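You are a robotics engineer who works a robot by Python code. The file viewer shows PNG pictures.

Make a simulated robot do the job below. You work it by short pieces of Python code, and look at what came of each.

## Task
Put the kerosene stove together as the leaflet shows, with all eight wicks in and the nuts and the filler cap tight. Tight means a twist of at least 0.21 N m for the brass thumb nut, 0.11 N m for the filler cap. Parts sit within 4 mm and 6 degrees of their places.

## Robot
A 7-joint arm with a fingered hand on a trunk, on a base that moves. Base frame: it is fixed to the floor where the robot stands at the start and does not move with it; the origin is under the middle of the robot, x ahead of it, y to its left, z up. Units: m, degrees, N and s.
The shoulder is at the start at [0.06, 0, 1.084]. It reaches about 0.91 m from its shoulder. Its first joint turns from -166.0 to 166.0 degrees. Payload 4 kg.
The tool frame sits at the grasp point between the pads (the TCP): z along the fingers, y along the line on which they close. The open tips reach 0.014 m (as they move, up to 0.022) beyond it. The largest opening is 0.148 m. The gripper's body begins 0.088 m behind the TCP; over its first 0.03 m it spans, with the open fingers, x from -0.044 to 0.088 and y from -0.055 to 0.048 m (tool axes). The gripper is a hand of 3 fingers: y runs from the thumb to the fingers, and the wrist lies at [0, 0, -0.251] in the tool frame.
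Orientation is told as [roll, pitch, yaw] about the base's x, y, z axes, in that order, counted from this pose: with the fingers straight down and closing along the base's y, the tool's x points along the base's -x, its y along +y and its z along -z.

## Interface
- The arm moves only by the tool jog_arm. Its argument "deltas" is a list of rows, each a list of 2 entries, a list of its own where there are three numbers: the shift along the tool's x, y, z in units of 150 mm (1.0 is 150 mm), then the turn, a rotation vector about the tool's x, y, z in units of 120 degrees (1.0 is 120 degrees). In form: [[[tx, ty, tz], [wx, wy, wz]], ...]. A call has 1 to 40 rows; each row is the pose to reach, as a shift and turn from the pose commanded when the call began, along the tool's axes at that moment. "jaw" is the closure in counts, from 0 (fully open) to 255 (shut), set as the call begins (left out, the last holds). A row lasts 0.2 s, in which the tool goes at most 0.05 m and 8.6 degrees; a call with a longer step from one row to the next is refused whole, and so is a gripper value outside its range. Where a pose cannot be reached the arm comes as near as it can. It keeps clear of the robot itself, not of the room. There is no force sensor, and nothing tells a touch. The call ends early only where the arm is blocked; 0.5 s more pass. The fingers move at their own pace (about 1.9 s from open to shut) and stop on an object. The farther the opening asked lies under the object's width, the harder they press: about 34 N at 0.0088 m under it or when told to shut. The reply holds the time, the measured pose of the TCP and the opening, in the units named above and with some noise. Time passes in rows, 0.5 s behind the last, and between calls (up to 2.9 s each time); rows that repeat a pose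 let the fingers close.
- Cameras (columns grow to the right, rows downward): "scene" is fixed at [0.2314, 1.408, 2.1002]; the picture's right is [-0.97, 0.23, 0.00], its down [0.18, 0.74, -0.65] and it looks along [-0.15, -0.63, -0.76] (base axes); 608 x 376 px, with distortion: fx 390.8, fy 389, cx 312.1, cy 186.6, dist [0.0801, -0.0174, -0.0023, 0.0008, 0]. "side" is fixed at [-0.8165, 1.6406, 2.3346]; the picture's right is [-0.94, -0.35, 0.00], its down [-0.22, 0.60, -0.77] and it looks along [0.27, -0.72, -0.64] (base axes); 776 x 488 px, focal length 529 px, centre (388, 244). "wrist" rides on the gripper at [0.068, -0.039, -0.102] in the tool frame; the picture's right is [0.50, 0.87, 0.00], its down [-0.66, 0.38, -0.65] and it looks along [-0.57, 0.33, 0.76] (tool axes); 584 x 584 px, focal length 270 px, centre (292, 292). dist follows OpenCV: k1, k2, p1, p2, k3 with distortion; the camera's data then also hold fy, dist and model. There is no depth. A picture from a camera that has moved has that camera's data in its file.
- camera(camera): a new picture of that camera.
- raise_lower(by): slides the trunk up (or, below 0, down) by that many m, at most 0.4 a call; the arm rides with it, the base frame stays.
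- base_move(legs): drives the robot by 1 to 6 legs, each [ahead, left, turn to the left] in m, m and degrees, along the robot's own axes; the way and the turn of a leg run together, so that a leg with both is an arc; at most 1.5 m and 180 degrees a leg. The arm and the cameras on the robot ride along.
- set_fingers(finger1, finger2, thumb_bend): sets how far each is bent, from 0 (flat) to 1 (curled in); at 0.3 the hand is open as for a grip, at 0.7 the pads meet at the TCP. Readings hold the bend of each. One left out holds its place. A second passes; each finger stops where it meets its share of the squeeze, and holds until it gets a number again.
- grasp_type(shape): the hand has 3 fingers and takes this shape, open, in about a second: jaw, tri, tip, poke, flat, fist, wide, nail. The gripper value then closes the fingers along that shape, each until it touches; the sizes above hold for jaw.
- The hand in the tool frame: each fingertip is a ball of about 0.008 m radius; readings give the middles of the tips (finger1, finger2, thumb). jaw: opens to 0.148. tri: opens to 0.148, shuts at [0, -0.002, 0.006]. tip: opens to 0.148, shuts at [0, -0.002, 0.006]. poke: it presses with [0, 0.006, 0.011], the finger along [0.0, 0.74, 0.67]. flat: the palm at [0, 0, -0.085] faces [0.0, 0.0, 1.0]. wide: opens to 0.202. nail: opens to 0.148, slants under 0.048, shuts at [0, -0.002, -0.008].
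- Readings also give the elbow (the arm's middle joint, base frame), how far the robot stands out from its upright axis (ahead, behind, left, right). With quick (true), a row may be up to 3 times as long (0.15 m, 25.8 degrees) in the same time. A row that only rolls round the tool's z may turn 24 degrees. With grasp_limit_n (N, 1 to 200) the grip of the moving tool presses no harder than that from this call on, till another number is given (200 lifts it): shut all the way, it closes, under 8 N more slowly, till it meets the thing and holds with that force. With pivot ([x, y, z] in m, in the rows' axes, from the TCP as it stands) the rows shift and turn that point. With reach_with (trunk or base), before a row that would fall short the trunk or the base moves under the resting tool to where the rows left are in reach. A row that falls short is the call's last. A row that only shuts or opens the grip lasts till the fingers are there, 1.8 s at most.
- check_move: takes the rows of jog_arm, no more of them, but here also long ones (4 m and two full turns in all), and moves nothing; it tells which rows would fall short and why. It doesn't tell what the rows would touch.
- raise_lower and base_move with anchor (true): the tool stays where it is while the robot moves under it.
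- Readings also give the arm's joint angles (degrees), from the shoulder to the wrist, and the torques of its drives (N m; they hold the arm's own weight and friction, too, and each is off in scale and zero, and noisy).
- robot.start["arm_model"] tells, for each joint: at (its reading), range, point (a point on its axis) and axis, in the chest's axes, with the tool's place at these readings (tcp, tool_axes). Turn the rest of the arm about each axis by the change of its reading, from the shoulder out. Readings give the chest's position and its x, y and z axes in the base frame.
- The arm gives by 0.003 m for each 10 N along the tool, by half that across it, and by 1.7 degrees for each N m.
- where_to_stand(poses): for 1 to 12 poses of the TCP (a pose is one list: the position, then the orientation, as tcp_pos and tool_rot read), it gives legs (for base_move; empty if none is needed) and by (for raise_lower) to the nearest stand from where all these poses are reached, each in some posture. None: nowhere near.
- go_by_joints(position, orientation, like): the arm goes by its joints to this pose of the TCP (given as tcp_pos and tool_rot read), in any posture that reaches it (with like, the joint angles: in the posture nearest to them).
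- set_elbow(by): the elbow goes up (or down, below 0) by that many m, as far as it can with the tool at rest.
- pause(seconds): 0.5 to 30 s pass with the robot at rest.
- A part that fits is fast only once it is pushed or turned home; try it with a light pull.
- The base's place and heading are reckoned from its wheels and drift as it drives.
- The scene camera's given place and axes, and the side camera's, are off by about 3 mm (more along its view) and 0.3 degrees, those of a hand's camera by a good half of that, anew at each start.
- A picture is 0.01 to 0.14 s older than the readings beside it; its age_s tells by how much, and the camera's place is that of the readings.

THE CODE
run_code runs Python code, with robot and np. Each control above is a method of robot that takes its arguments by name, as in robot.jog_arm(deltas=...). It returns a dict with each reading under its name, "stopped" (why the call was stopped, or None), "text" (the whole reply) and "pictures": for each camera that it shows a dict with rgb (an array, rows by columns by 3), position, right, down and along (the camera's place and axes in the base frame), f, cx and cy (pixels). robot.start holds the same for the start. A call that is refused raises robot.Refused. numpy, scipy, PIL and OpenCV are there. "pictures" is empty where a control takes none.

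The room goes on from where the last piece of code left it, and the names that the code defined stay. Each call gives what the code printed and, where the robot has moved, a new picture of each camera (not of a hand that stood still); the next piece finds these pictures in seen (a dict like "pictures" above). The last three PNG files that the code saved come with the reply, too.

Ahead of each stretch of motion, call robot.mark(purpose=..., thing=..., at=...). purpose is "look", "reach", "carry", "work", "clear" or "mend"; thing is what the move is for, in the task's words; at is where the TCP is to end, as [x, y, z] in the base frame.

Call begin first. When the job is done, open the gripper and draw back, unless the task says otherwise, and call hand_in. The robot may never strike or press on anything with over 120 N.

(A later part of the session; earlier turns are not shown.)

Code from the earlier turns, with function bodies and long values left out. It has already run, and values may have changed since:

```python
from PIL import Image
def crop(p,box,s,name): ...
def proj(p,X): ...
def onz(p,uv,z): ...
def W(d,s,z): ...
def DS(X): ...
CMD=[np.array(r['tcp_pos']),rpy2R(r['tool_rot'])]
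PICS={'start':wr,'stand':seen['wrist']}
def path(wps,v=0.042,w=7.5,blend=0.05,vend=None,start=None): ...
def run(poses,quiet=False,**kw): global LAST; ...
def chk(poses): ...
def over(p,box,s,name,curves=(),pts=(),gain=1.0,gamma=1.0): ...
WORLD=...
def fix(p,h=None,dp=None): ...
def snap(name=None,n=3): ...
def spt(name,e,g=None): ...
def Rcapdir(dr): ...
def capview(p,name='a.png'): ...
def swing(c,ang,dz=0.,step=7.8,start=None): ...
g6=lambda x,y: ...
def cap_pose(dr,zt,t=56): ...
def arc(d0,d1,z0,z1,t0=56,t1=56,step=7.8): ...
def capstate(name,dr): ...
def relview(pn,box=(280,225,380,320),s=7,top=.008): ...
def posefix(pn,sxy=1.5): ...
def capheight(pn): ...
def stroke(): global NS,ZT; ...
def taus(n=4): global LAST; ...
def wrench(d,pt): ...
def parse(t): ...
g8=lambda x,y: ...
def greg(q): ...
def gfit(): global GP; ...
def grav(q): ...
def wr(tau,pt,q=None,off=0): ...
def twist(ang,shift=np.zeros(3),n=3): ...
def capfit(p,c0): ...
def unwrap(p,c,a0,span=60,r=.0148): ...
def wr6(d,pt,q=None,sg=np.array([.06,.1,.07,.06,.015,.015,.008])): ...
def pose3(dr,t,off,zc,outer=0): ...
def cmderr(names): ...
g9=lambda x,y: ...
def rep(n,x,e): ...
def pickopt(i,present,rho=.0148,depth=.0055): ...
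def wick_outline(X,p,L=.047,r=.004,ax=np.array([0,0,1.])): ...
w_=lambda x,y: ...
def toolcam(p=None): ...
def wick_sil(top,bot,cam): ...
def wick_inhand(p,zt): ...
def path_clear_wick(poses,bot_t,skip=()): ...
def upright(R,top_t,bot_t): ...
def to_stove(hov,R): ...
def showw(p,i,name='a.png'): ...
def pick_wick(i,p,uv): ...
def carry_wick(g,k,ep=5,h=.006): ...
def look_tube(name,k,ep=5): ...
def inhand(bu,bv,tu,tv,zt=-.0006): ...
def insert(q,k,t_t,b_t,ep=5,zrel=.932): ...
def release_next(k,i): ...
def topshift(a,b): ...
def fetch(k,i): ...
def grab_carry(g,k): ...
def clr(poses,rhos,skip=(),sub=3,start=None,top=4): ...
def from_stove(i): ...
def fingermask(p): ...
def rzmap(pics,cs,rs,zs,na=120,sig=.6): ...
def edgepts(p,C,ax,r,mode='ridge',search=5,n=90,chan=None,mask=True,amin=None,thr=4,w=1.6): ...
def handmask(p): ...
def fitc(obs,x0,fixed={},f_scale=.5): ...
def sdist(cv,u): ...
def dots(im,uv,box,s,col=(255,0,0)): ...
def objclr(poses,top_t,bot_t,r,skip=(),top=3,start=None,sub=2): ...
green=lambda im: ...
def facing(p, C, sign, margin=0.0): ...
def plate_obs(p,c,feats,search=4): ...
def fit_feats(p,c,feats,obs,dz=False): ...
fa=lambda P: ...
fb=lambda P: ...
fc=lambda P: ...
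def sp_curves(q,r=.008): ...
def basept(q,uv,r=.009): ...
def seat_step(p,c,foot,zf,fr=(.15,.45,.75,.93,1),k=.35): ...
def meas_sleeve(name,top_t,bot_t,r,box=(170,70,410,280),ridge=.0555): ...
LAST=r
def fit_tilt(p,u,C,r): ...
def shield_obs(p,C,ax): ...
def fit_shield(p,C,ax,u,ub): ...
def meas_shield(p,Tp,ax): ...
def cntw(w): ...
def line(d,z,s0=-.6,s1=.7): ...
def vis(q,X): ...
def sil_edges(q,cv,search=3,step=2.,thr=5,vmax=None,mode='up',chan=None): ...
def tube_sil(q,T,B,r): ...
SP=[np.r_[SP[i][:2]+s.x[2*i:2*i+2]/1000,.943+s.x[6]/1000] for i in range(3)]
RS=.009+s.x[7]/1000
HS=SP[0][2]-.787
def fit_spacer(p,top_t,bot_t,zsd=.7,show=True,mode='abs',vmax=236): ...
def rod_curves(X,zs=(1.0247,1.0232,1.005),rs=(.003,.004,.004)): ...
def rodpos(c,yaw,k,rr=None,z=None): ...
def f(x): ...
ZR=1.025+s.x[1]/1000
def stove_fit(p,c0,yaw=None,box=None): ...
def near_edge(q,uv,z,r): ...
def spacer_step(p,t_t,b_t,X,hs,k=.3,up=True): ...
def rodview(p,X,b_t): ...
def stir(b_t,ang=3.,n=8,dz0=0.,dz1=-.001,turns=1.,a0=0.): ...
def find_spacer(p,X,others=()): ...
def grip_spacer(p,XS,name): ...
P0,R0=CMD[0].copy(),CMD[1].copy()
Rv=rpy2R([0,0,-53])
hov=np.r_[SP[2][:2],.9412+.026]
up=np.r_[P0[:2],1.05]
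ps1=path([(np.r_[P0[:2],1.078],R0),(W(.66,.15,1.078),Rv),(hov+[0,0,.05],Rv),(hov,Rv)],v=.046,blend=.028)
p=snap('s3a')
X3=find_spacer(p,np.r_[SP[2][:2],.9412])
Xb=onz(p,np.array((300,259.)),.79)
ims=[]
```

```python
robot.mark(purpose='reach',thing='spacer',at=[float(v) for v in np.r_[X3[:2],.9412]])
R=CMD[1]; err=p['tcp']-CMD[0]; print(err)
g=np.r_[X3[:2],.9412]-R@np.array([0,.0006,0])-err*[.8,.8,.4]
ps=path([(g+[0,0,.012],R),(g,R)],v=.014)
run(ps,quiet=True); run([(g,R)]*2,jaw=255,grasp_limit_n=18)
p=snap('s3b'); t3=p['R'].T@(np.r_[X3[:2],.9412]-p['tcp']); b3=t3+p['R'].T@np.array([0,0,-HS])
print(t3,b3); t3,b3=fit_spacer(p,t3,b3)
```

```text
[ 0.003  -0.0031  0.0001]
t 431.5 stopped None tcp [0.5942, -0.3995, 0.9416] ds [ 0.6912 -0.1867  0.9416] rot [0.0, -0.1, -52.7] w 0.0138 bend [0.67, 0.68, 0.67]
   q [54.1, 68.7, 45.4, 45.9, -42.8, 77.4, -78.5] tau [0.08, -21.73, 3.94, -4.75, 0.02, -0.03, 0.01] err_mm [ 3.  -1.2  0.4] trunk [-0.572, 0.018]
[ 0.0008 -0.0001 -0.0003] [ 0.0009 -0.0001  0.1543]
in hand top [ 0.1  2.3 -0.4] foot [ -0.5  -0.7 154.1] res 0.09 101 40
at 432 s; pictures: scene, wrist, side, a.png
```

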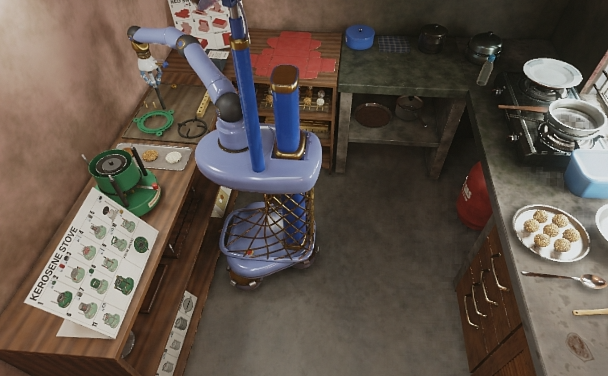

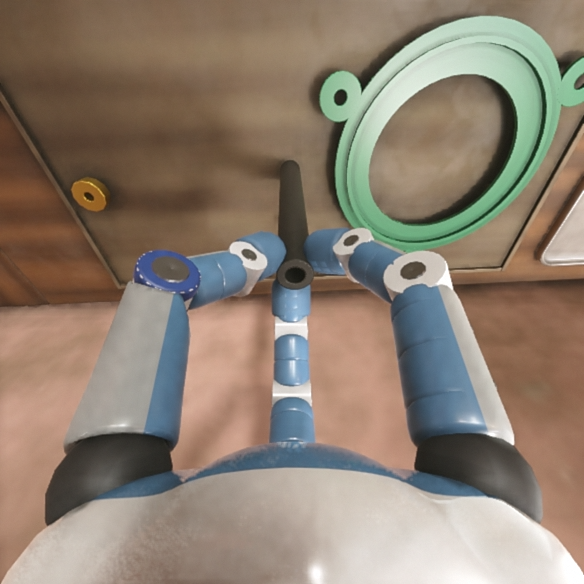

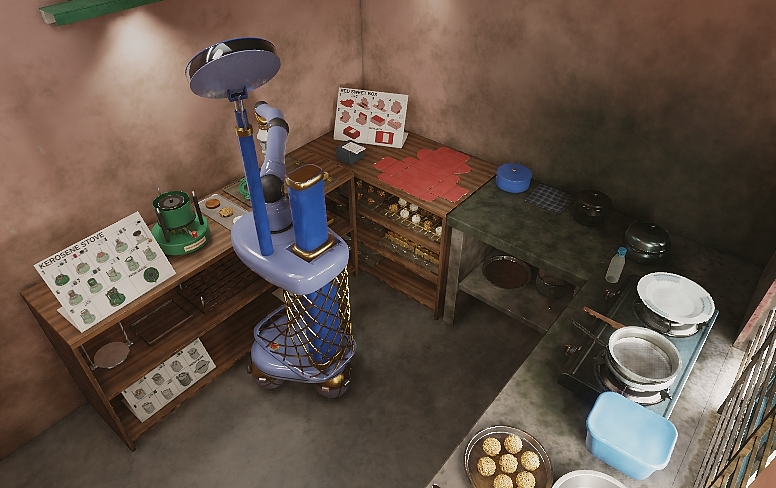

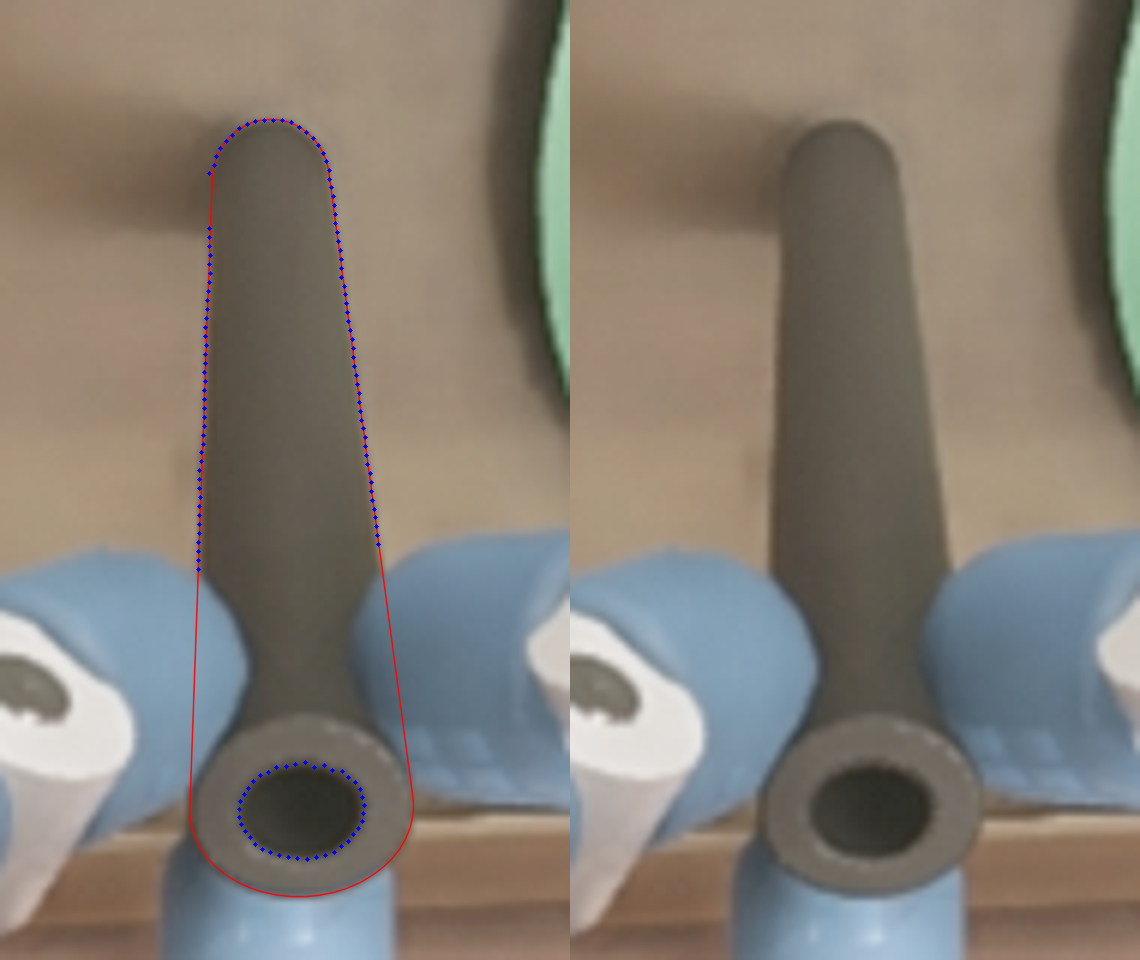

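```python
WORLD.pop('sp3',None)
P0,R0=CMD[0].copy(),CMD[1].copy()
XA=W(.7294,.4093,ZR)
hovA=XA+[0,0,.02]-R0@b3-W(.001,0,0)
print(DS(hovA))
ps=path([(P0+[0,0,.075],R0),(W(.70,.05,1.13),R0),(W(.72,.27,hovA[2]),R0),(hovA,R0)],v=.046,blend=.03)
clr(ps,.0165); objclr(ps,t3,b3,RS); print(len(ps)); chk(ps)
print(LAST['text'])
```

```text
[0.7284 0.4102 1.2004]
clear [('wall', 0.05), ('rodA', 0.1597), ('shield', 0.1873), ('outer', 0.1952)]
obj clear [('rodA', 0.0198), ('shield', 0.0488), ('outer', 0.0628)]
17
every row is in reach
fingertips at the last pose, as now bent (base frame): [[0.821, 0.166, 1.195], [0.834, 0.147, 1.195], [0.813, 0.145, 1.195]]
clock: 431.5
tcp_pos: [0.5942, -0.3995, 0.9416]
tool_rot: [0.0, -0.1, -52.7]
width: 0.0138
shape: wide
bend: [0.67, 0.68, 0.67]
fingertips: [[0.0121, 0.0081, 0.0041], [-0.0114, 0.0057, 0.0048], [0.0, -0.0116, 0.0055]]
joint angles: [54.1, 68.7, 45.4, 45.9, -42.8, 77.4, -78.5]
joint torques: [0.08, -21.73, 3.94, -4.75, 0.02, -0.03, 0.01]
elbow: [0.3663, -0.1701, 1.2366]
joints allow a turn about the tool's z of: [270.0, -100.0]
trunk travel left (down, up): [-0.572, 0.018]
robot x, y, heading: [0.1892, 0.1519, -19.0]
stands out: [0.616, 0.331, 0.315, 0.446]
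chest position: [0.192, 0.1497, 1.1366]
chest axes: [[0.9467, -0.3222, -0.0001], [0.3222, 0.9467, 0.0001], [0.0001, -0.0001, 1.0]]
at 432 s; pictures: scene, wrist, side
```

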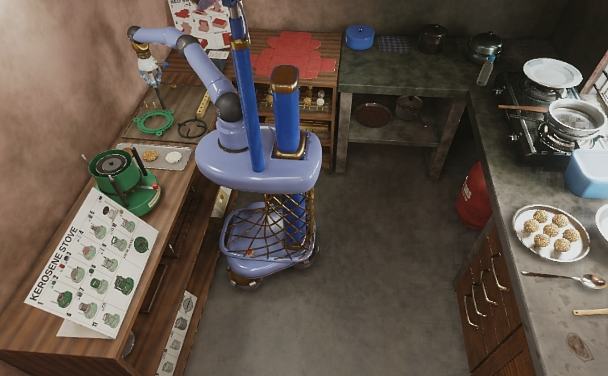

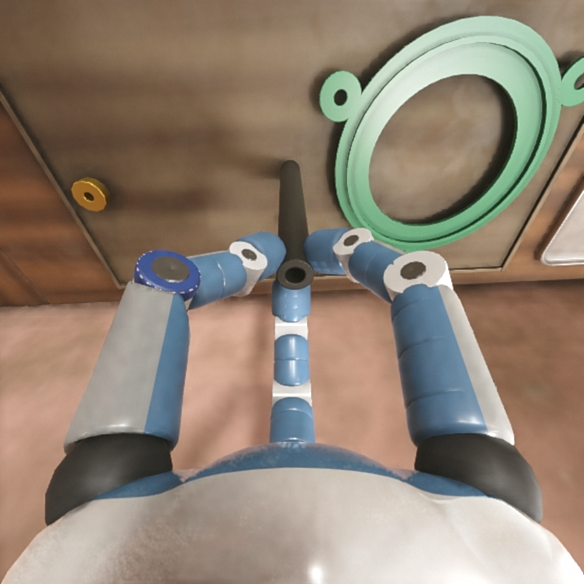

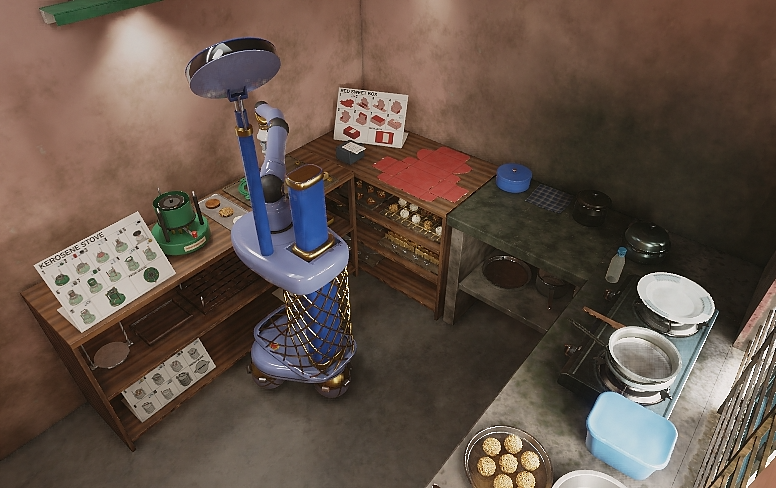

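```python
hovA=XA+[0,0,.02]-R0@b3-W(.003,.011,0)
robot.mark(purpose='carry',thing='spacer',at=[float(v) for v in np.r_[XA[:2],1.0068]])
ps=path([(P0+[0,0,.03],R0),(P0+[0,0,.075],R0),(W(.70,.05,1.13),R0),(W(.718,.27,hovA[2]),R0),(hovA,R0)],v=.044,blend=.03)
print([DS(x[0]).round(4).tolist() for x in ps[:4]])
run(ps)
p=snap('s3c'); t3,b3=fit_spacer(p,t3,b3)
print('foot',DS(p['tcp']+p['R']@b3)); _=stove_fit(p,W(.6311,.4157,0)); rodview(p,XA,b3)
```

```text
[[0.688, -0.1865, 0.9642], [0.6881, -0.1853, 1.0058], [0.6896, -0.1546, 1.0315], [0.6915, -0.1168, 1.0497]]
t 435.8 stopped None tcp [0.8167, 0.1443, 1.1993] ds [0.7266 0.3998 1.1993] rot [0.0, -0.1, -52.8] w 0.014 bend [0.66, 0.68, 0.67]
   q [-4.1, 47.6, 48.6, 38.2, -34.7, 103.2, -23.5] tau [0.26, -19.11, 3.27, -4.8, 0.11, -0.1, 0.0] err_mm [ 0.4  0.5 -1.1] trunk [-0.572, 0.018]
in hand top [ 0.5  2.6 -0.6] foot [ -5.2   1.2 153.8] res 0.09 98 40
foot [0.7321 0.397  1.0452]
sleeve rim [0.6315 0.4148 0.9931] 0.18 91
at 436 s; pictures: scene, wrist, side, a.png, c.png
```

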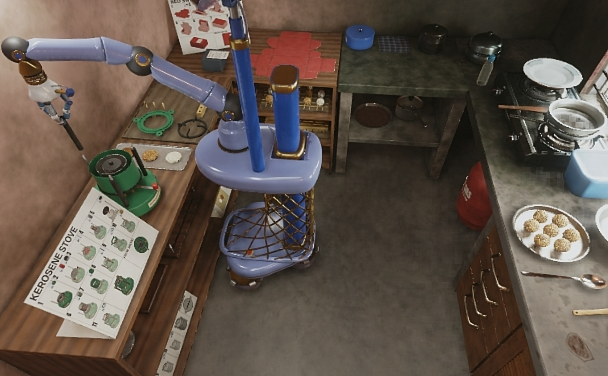

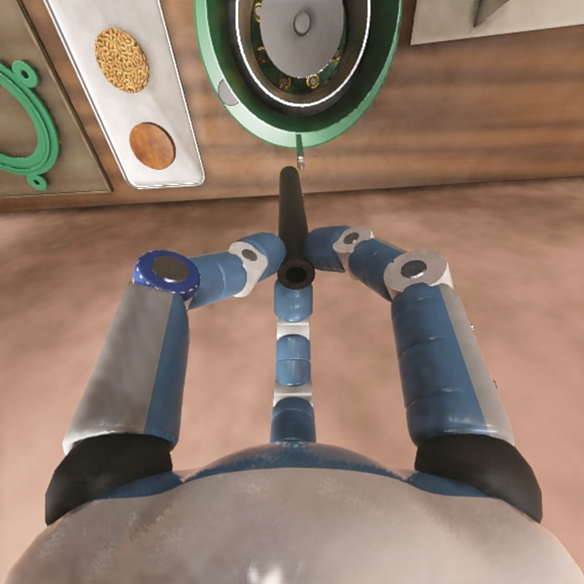

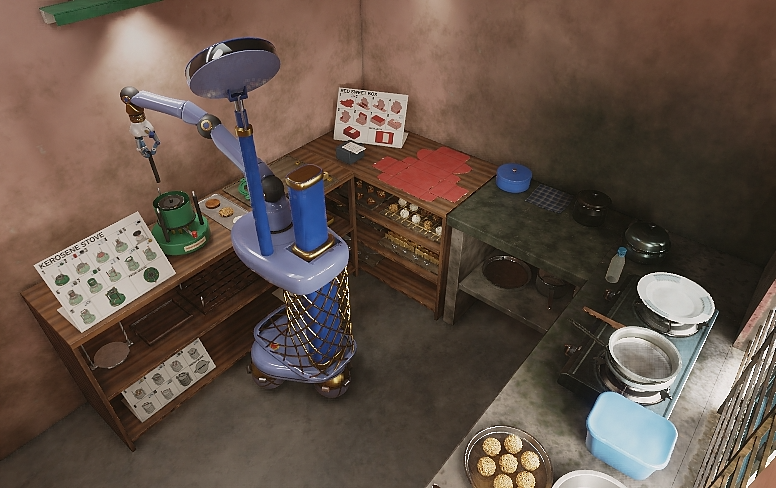

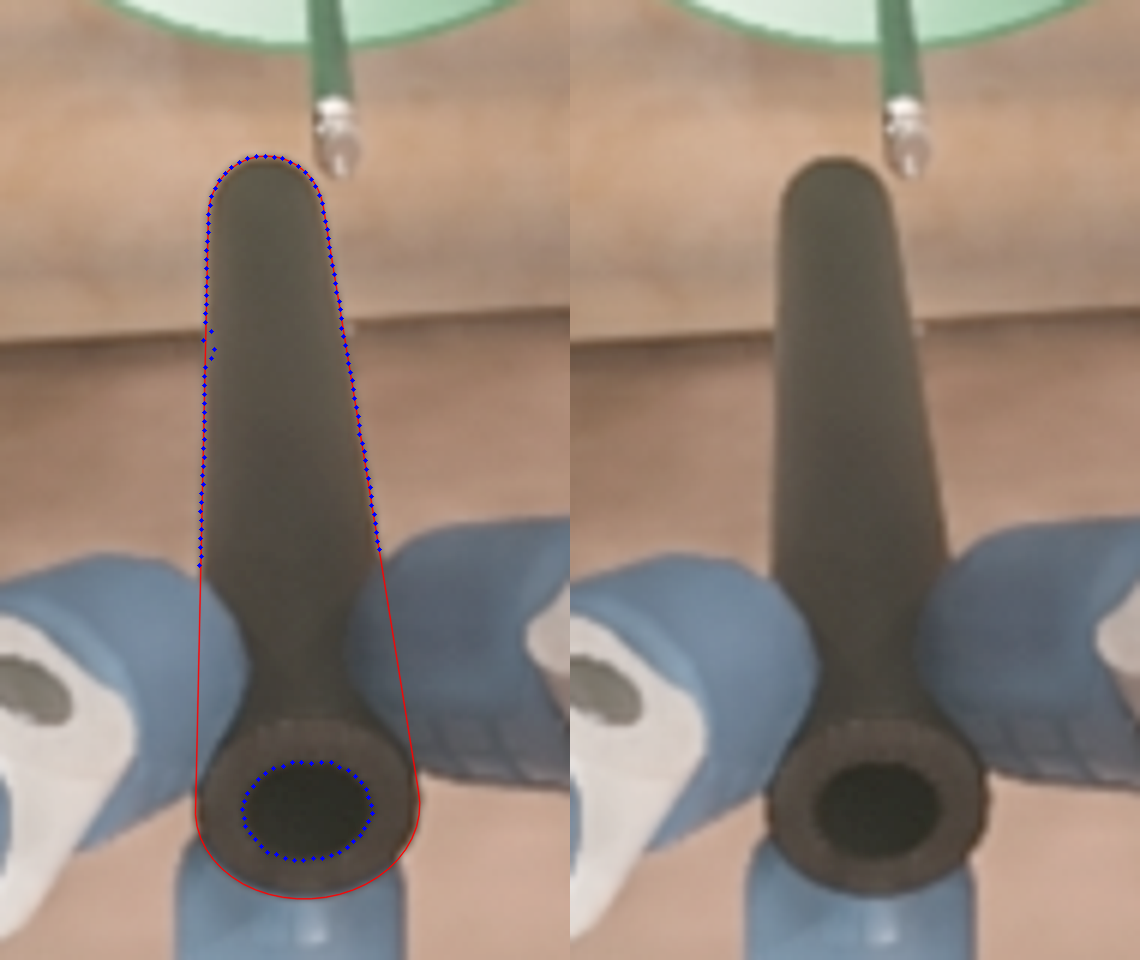

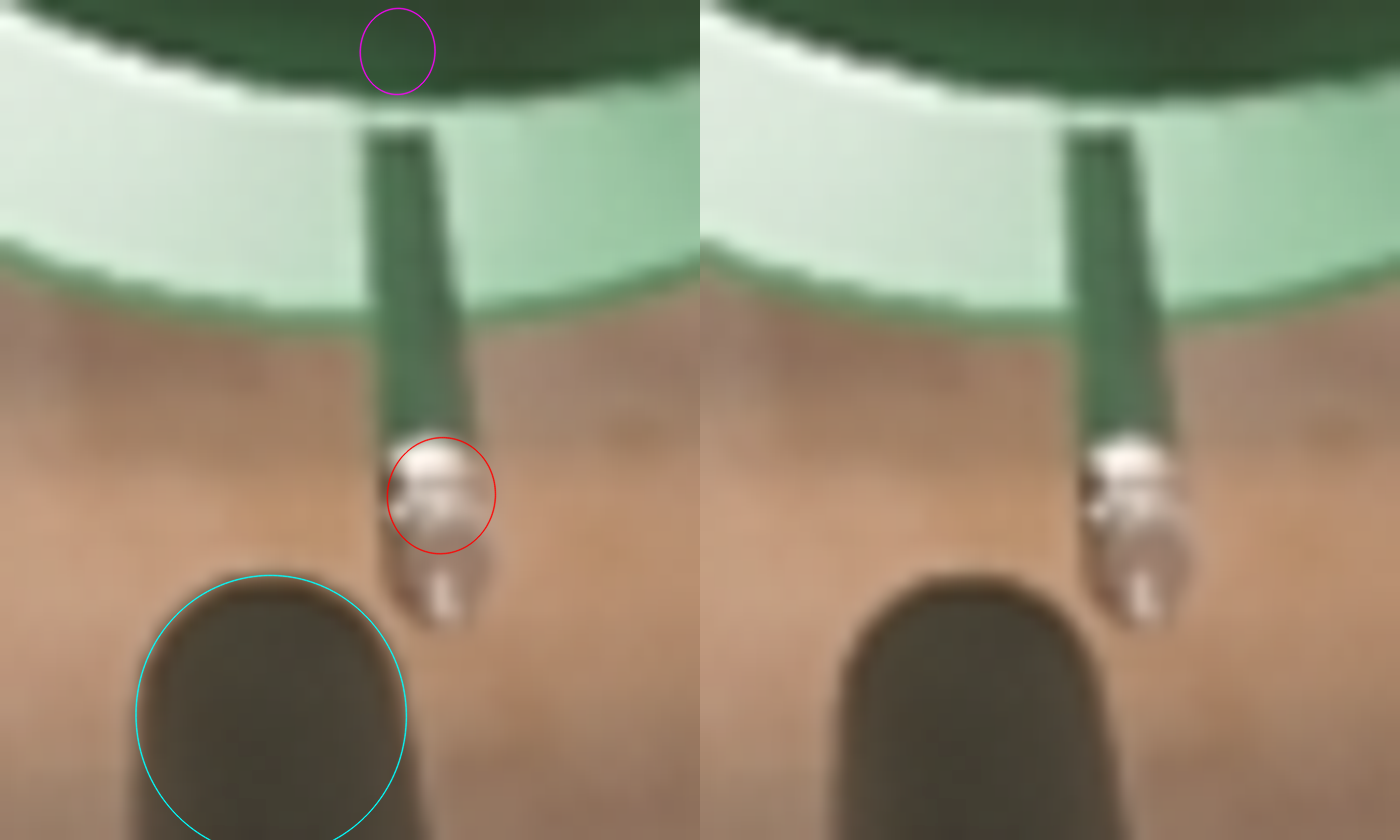

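```python
Xa=onz(p,np.array((301.5,166.1)),ZR); print(DS(Xa),DS(near_edge(p,(301.0,155.9),1.008,.0039)))
Image.fromarray(over(p,(180,0,420,180),5,None)).save('c.png')
```

```text
[0.7295 0.4087 1.0263] [0.729  0.4092 1.008 ]
at 436 s; pictures: c.png
```

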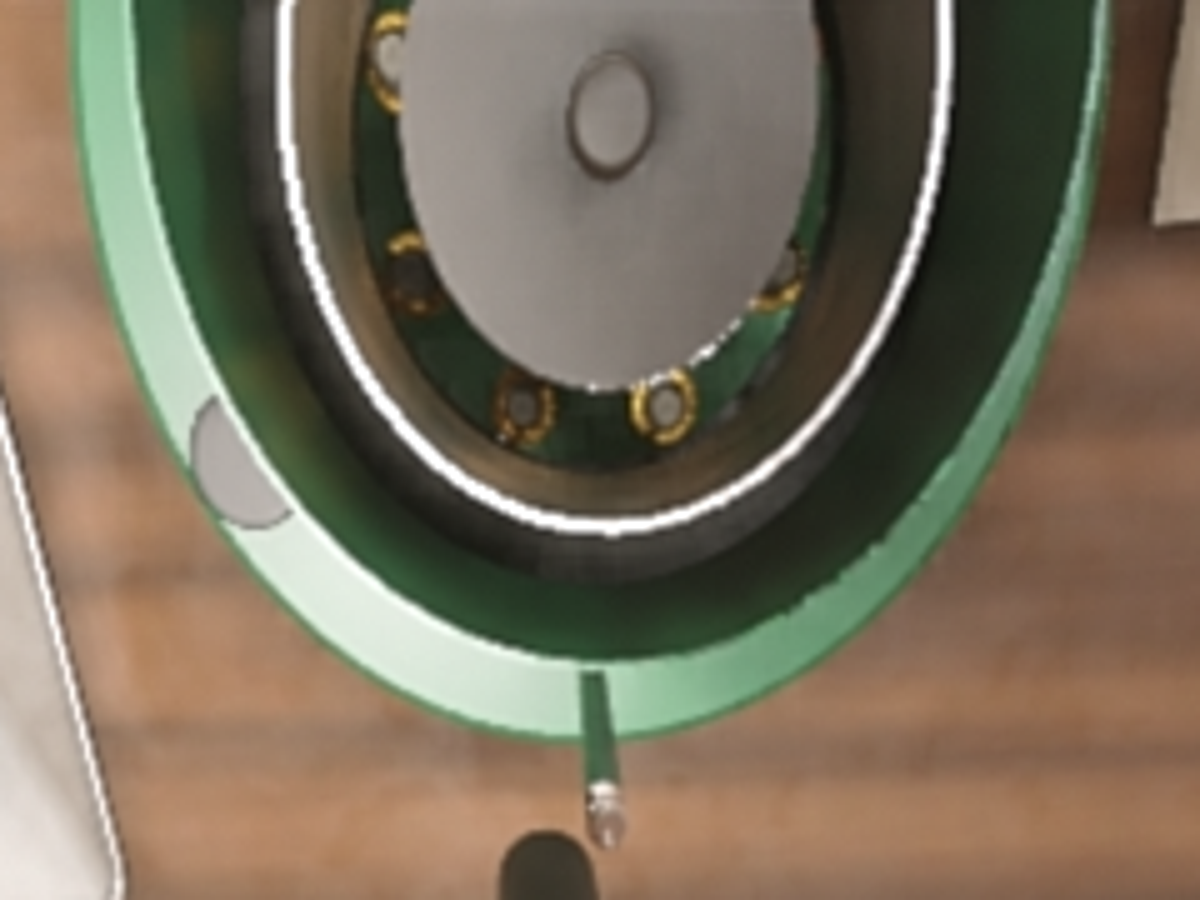

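```python
XA=W(.7294,.4088,ZR)
wp=spacer_step(p,t3,b3,XA,[.012,.0035],k=-.0)
ps=path(wp,v=.010); print(len(ps)); run(ps)
p=snap('s3d'); t3,b3=fit_spacer(p,t3,b3,show=False)
print('foot',DS(p['tcp']+p['R']@b3)); _=stove_fit(p,W(.6311,.4157,0)); rodview(p,XA,b3)
```

```text
tilt fix 2.25 shift [ -2.7  11.8 -19. ] err [ 0.7 -0.2 -1.3]
3
t 436.8 stopped None tcp [0.8226, 0.1494, 1.1842] ds [0.7306 0.4065 1.1842] rot [0.6, 2.0, -52.8] w 0.014 bend [0.66, 0.68, 0.67]
   q [-3.9, 49.3, 48.9, 38.1, -33.5, 102.2, -23.2] tau [0.19, -19.44, 3.13, -4.81, 0.1, -0.04, -0.02] err_mm [ 2.6 -0.9 -0.8] trunk [-0.572, 0.018]
in hand top [ 0.5  2.6 -0.8] foot [ -4.7   0.5 153.7] res 0.1 98 40
foot [0.7304 0.408  1.0302]
sleeve rim [0.6315 0.4156 0.9931] 0.17 93
at 437 s; pictures: scene, wrist, side, c.png
```

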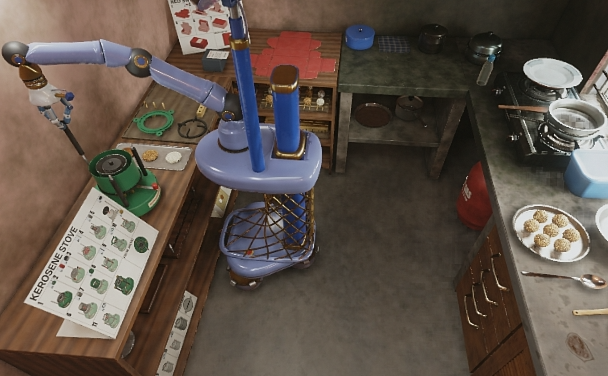

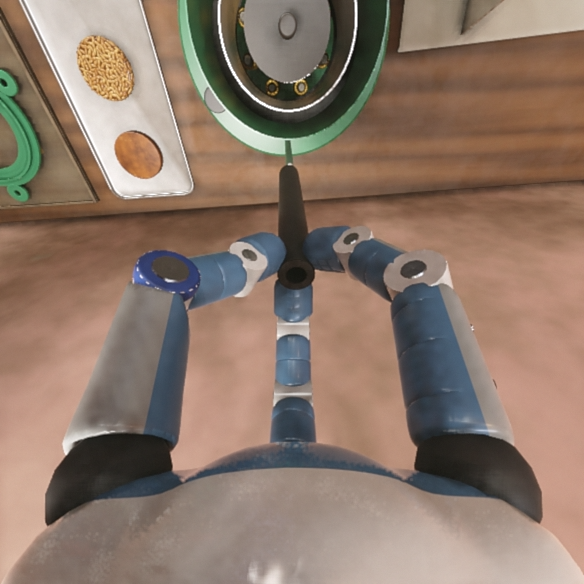

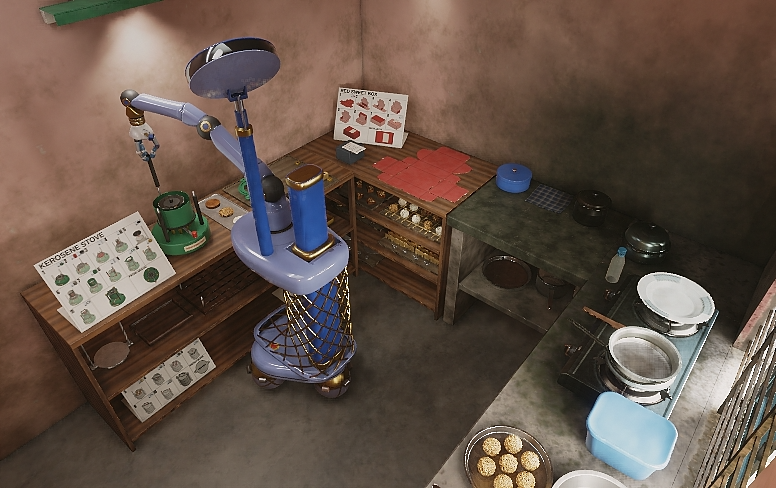

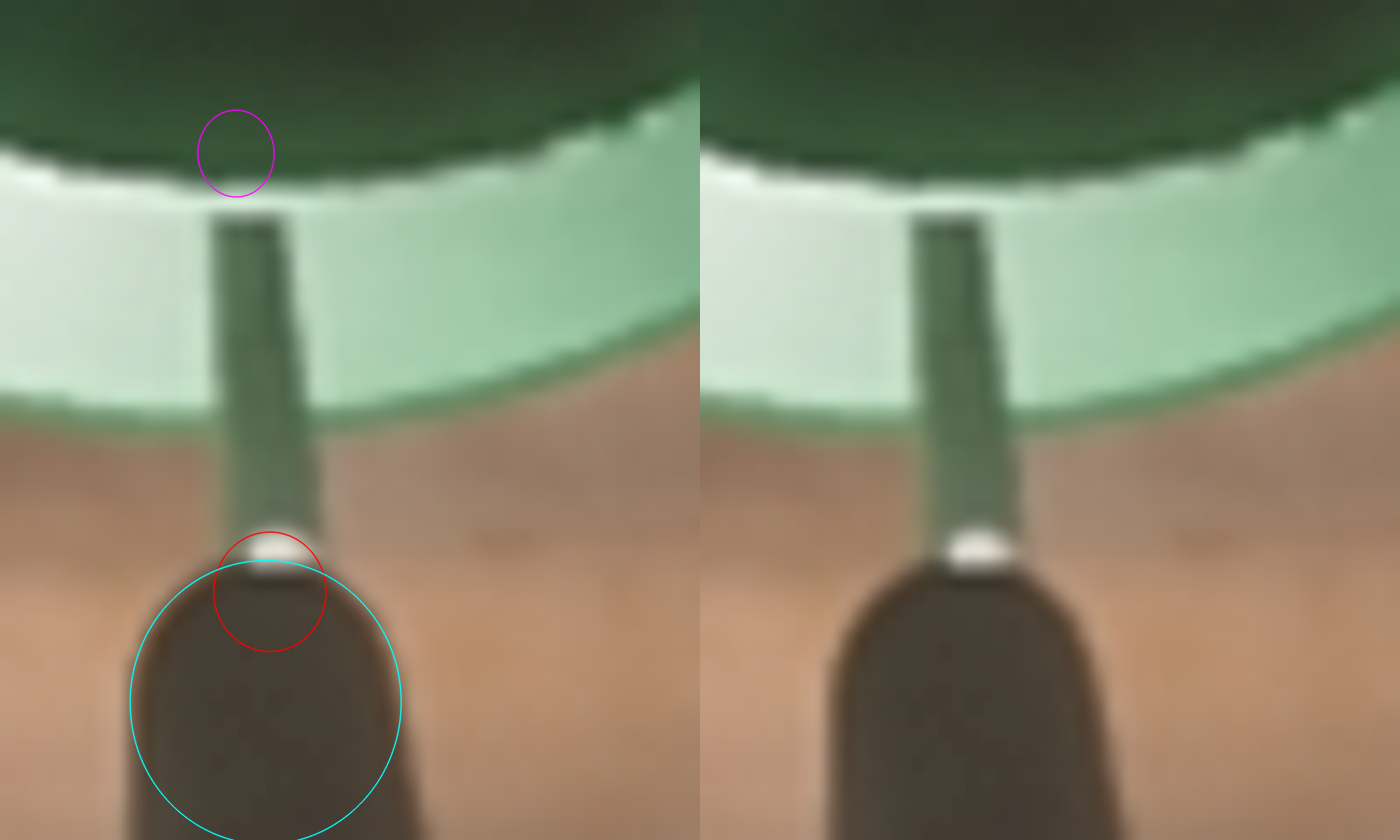

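```python
P0,R0=CMD[0].copy(),CMD[1].copy()
sh=W(-.0009,.0010,0)
run([(P0+sh+[0,0,-.002],R0),(P0+sh+[0,0,-.005],R0),(P0+sh+[0,0,-.0085],R0)])
p=snap('s3e'); t3,b3=fit_spacer(p,t3,b3,show=False)
print('foot',DS(p['tcp']+p['R']@b3)); _=stove_fit(p,W(.6311,.4157,0)); rodview(p,XA,b3)
```

```text
t 437.9 stopped None tcp [0.8211, 0.1501, 1.1744] ds [0.7289 0.4067 1.1744] rot [0.5, 2.0, -52.8] w 0.014 bend [0.67, 0.68, 0.67]
   q [-2.1, 49.6, 52.2, 40.9, -35.6, 100.8, -21.7] tau [0.0, -19.22, 3.17, -4.98, 0.13, -0.01, -0.04] err_mm [ 1.6 -1.4 -2.1] trunk [-0.572, 0.018]
in hand top [ 0.2  2.8 -0.6] foot [ -3.9   0.2 153.9] res 0.1 100 40
foot [0.7287 0.4087 1.0209]
sleeve rim [0.6308 0.415  0.9931] 0.19 93
at 438 s; pictures: scene, wrist, side, c.png
```

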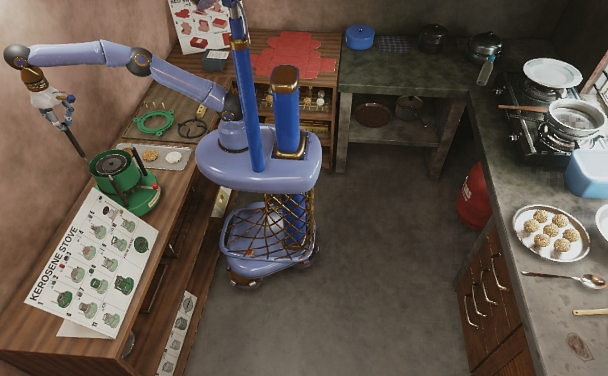

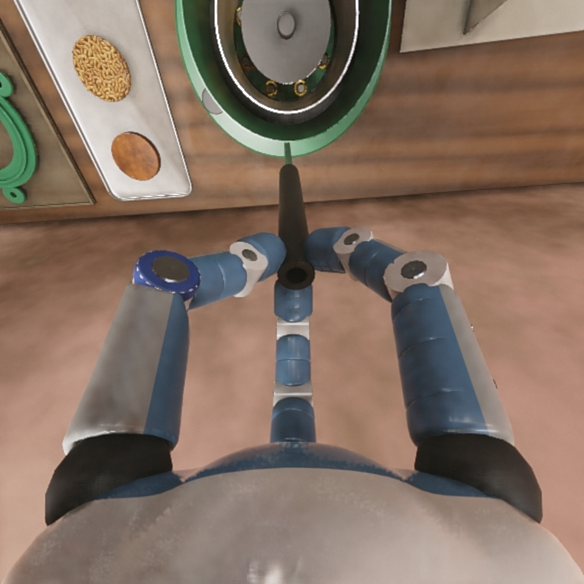

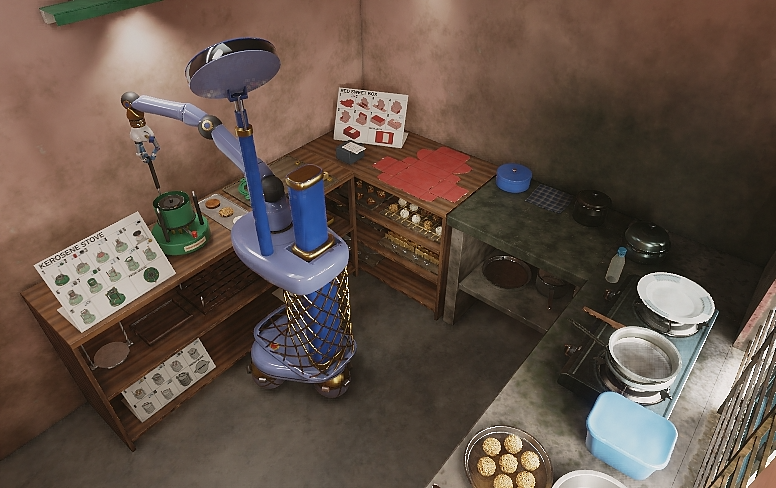

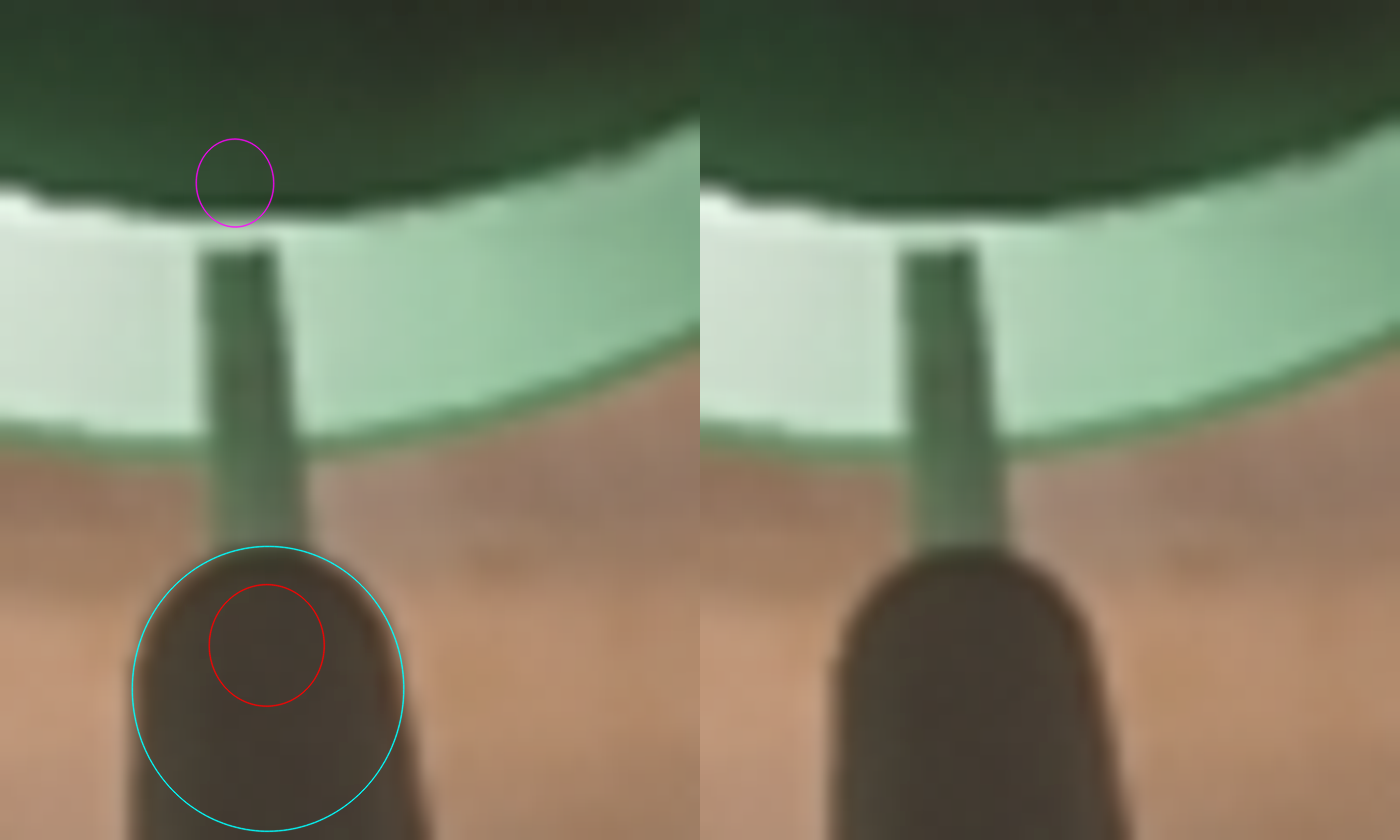

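```python
P0,R0=CMD[0].copy(),CMD[1].copy()
run(path([(P0+W(0,-.0002,-.0178),R0)],v=.007))
p=snap('s3f'); t3,b3=fit_spacer(p,t3,b3,show=False)
print('foot',DS(p['tcp']+p['R']@b3),'top',DS(p['tcp']+p['R']@t3)); _=stove_fit(p,W(.6311,.4157,0))
```

```text
t 439.2 stopped None tcp [0.8182, 0.1494, 1.1605] ds [0.7264 0.4051 1.1605] rot [0.7, 2.0, -52.9] w 0.0139 bend [0.67, 0.68, 0.67]
   q [0.2, 48.7, 52.4, 46.6, -34.7, 97.0, -20.5] tau [0.41, -15.47, 2.7, -3.28, 0.02, -0.07, -0.02] err_mm [-1.2 -1.9  1.8] trunk [-0.572, 0.018]
in hand top [ 0.1  2.6 -1. ] foot [ -4.3   2.5 153.5] res 0.1 96 40
foot [0.7287 0.4092 1.0068] top [0.7285 0.4073 1.1614]
sleeve rim [0.6309 0.4151 0.9931] 0.2 93
at 439 s; pictures: scene, wrist, side
```

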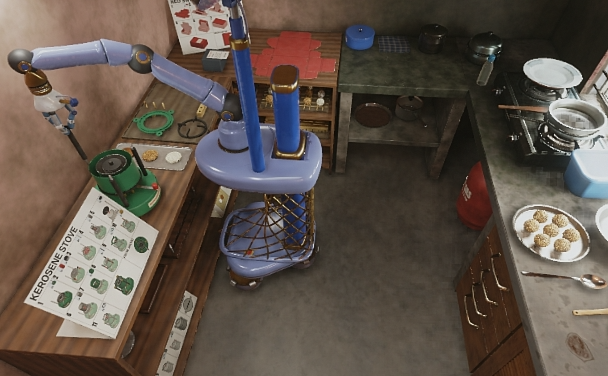

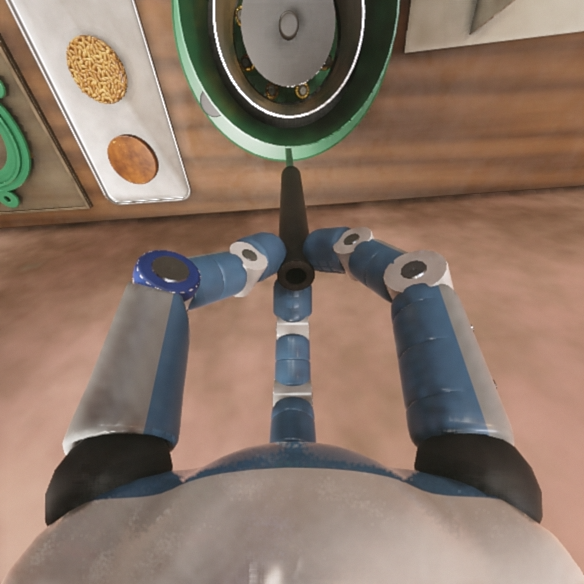

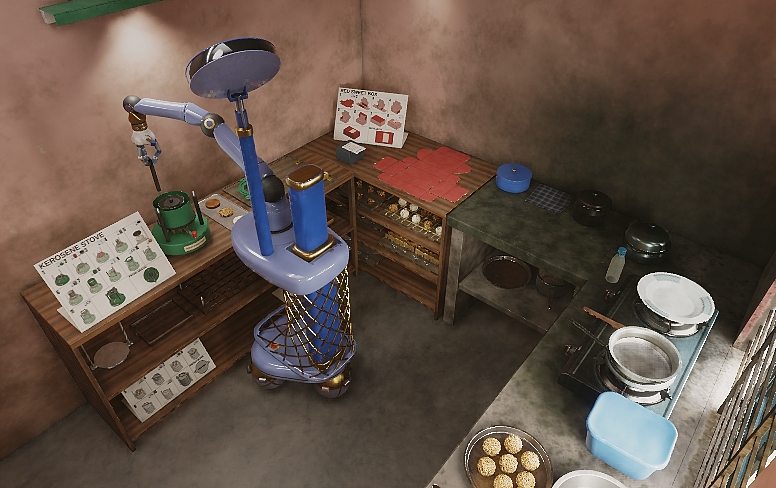

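```python
robot.mark(purpose='mend',thing='spacer',at=[float(v) for v in CMD[0]])
run(stir(b3,ang=2.6,dz0=.0012,dz1=-.0006))
p=snap('s3g'); t3,b3=fit_spacer(p,t3,b3,show=False)
print('foot',DS(p['tcp']+p['R']@b3),'top',DS(p['tcp']+p['R']@t3)); _=stove_fit(p,W(.6311,.4157,0))
```

```text
t 441.9 stopped None tcp [0.8225, 0.1492, 1.156] ds [0.7305 0.4063 1.156 ] rot [0.5, 2.2, -52.6] w 0.0141 bend [0.67, 0.68, 0.67]
   q [-0.3, 48.9, 51.4, 46.3, -34.2, 96.8, -20.9] tau [0.01, -18.75, 3.5, -5.34, 0.12, 0.09, -0.03] err_mm [ 3.1 -2.1 -2.1] trunk [-0.572, 0.018]
in hand top [ 0.2  2.5 -0.9] foot [ -3.6   1.3 153.6] res 0.09 99 40
foot [0.7298 0.4094 1.0027] top [0.7312 0.4082 1.1572]
sleeve rim [0.6318 0.4154 0.9931] 0.16 89
at 442 s; pictures: scene, wrist, side
```

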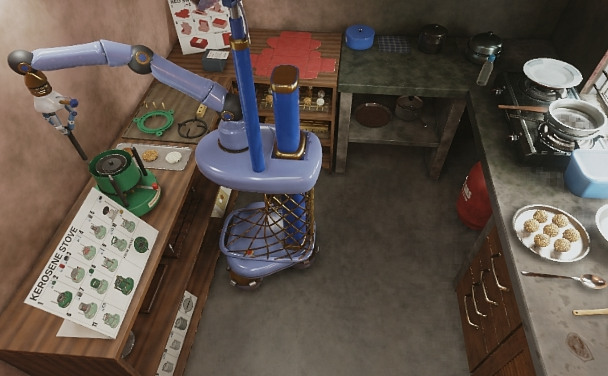

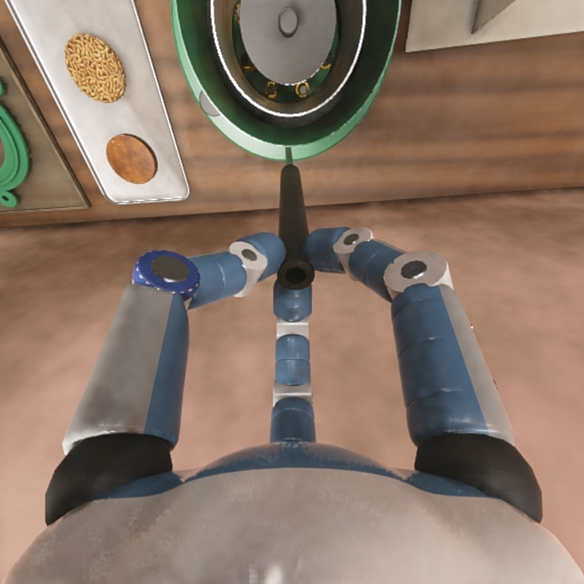

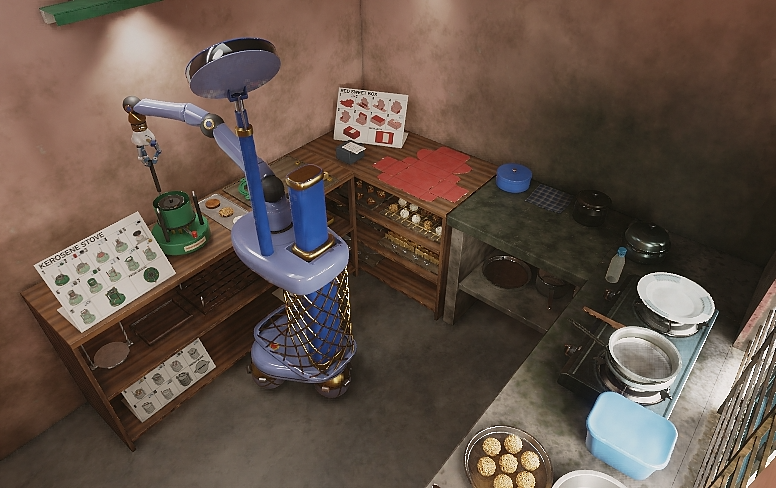

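```python
robot.mark(purpose='carry',thing='spacer',at=[float(v) for v in np.r_[XA[:2],1.0068]])
P0,R0=CMD[0].copy(),CMD[1].copy()
sh=W(-.0012,.0008,0)
ps=path([(np.r_[(P0+sh)[:2],1.0078],R0)],v=.03); clr(ps,.0165,skip=('rodA',)); run(ps)
p=snap('s3h'); Image.fromarray(over(p,(200,150,400,330),5,None)).save('c.png'); print(DS(p['tcp']))
```

```text
clear [('shield', 0.0023), ('outer', 0.0252), ('spreader', 0.046), ('inner', 0.0466)]
t 443.8 stopped None tcp [0.8195, 0.1518, 1.0066] ds [0.7269 0.4078 1.0066] rot [0.5, 2.2, -52.6] w 0.014 bend [0.67, 0.68, 0.67]
   q [5.3, 53.6, 49.1, 68.5, -37.0, 74.2, -15.0] tau [-0.79, -18.76, 5.43, -4.03, 0.67, 0.16, 0.01] err_mm [ 1.  -0.7 -1.2] trunk [-0.572, 0.018]
[0.7276 0.4076 1.0065]
at 444 s; pictures: scene, wrist, side, c.png
```

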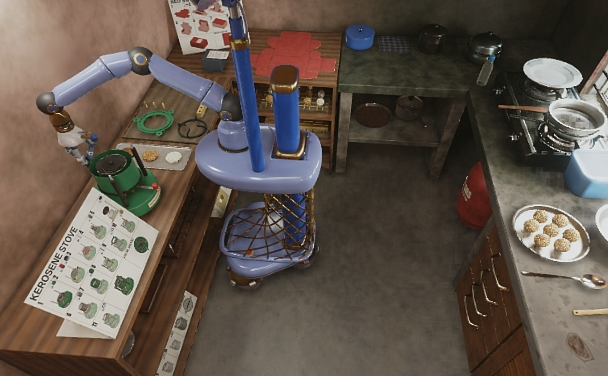

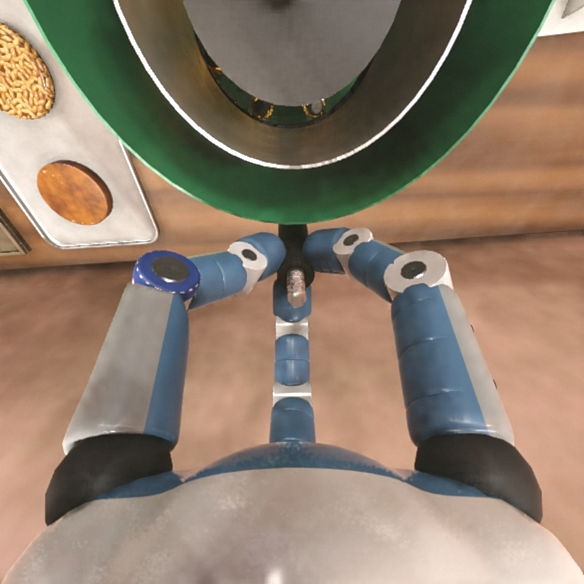

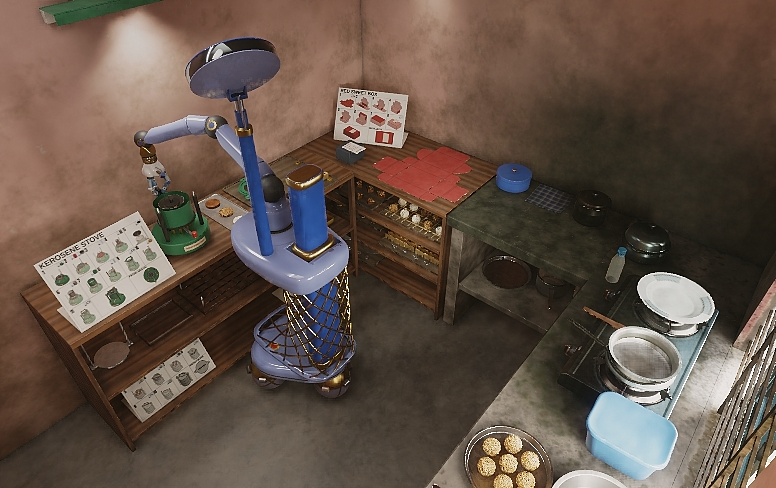

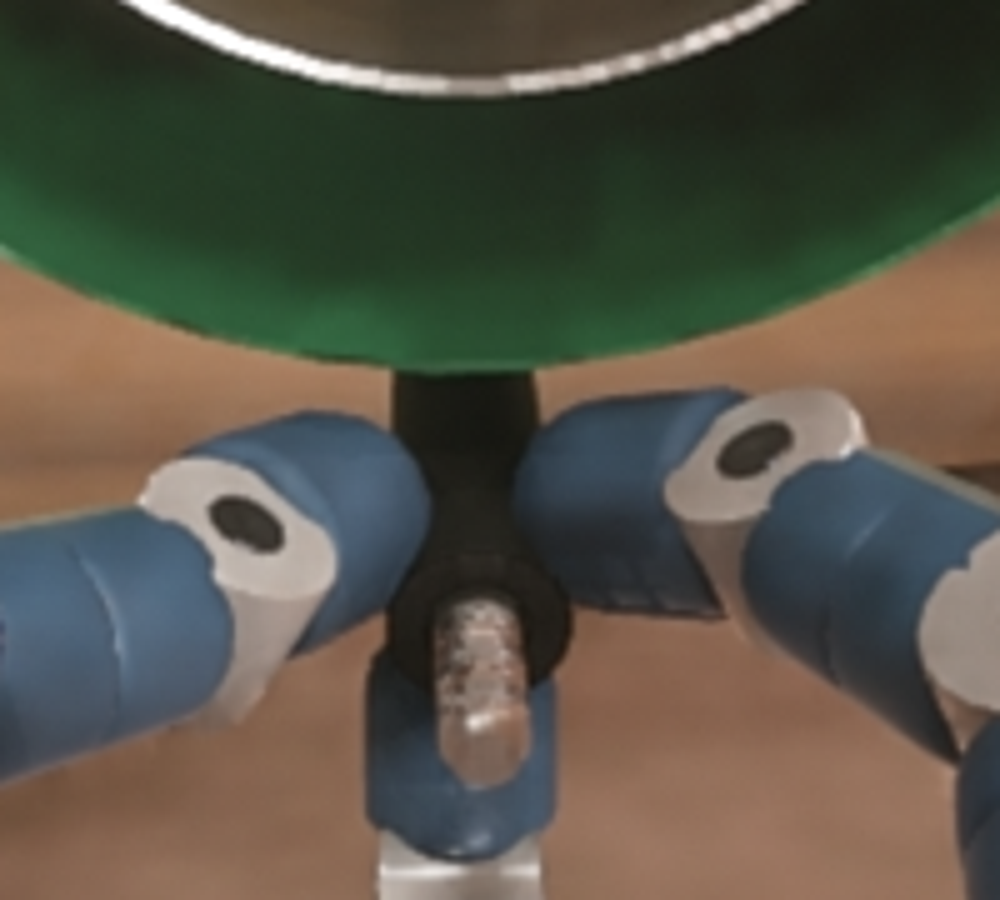

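```python
q=fix(PICS['s3b']); Image.fromarray(over(q,(310,0,584,270),4,None)).save('a.png')
q=fix(PICS['s1a']); print(proj(q,W(.688,-.064,.8))); Image.fromarray(q['rgb']).resize((1168,1168),Image.BICUBIC).save('b.png')
for n in PICS:
    q=PICS[n]
    try:
        q=fix(q); u=proj(q,W(.688,-.064,.8))[0]; d=np.linalg.norm(q['position']-W(.688,-.064,.8)); 
        if 40<u[0]<544 and 40<u[1]<420 and (W(.688,-.064,.8)-q['position'])@q['along']>0 and d<.45: print(n,u.round(),round(d,3),DS(q['position']).round(3))
    except Exception as e: pass
```

```text
[[170.2642 -78.963 ]]
cap2 [119. 320.] 0.398 [ 0.779 -0.429  0.93 ]
cap3 [103. 325.] 0.393 [ 0.779 -0.429  0.914]
cap4 [104. 324.] 0.393 [ 0.779 -0.429  0.913]
cap5 [162. 301.] 0.427 [ 0.771 -0.436  0.992]
w6a [535. 285.] 0.352 [ 0.423 -0.176  1.002]
is1 [483. 201.] 0.267 [ 0.526 -0.116  1.005]
is2 [515. 225.] 0.236 [ 0.526 -0.115  0.964]
sp1 [292. 230.] 0.161 [ 0.633 -0.013  0.943]
sp2 [293. 257.] 0.138 [ 0.632 -0.013  0.915]
sp3 [292. 230.] 0.162 [ 0.632 -0.012  0.944]
s2a [445.  89.] 0.297 [ 0.66  -0.187  1.069]
s2b [459.  92.] 0.273 [ 0.66  -0.185  1.043]
s3a [431. 149.] 0.305 [ 0.617 -0.187  1.069]
s3b [438. 159.] 0.28 [ 0.615 -0.183  1.043]
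at 444 s; pictures: a.png, b.png
```

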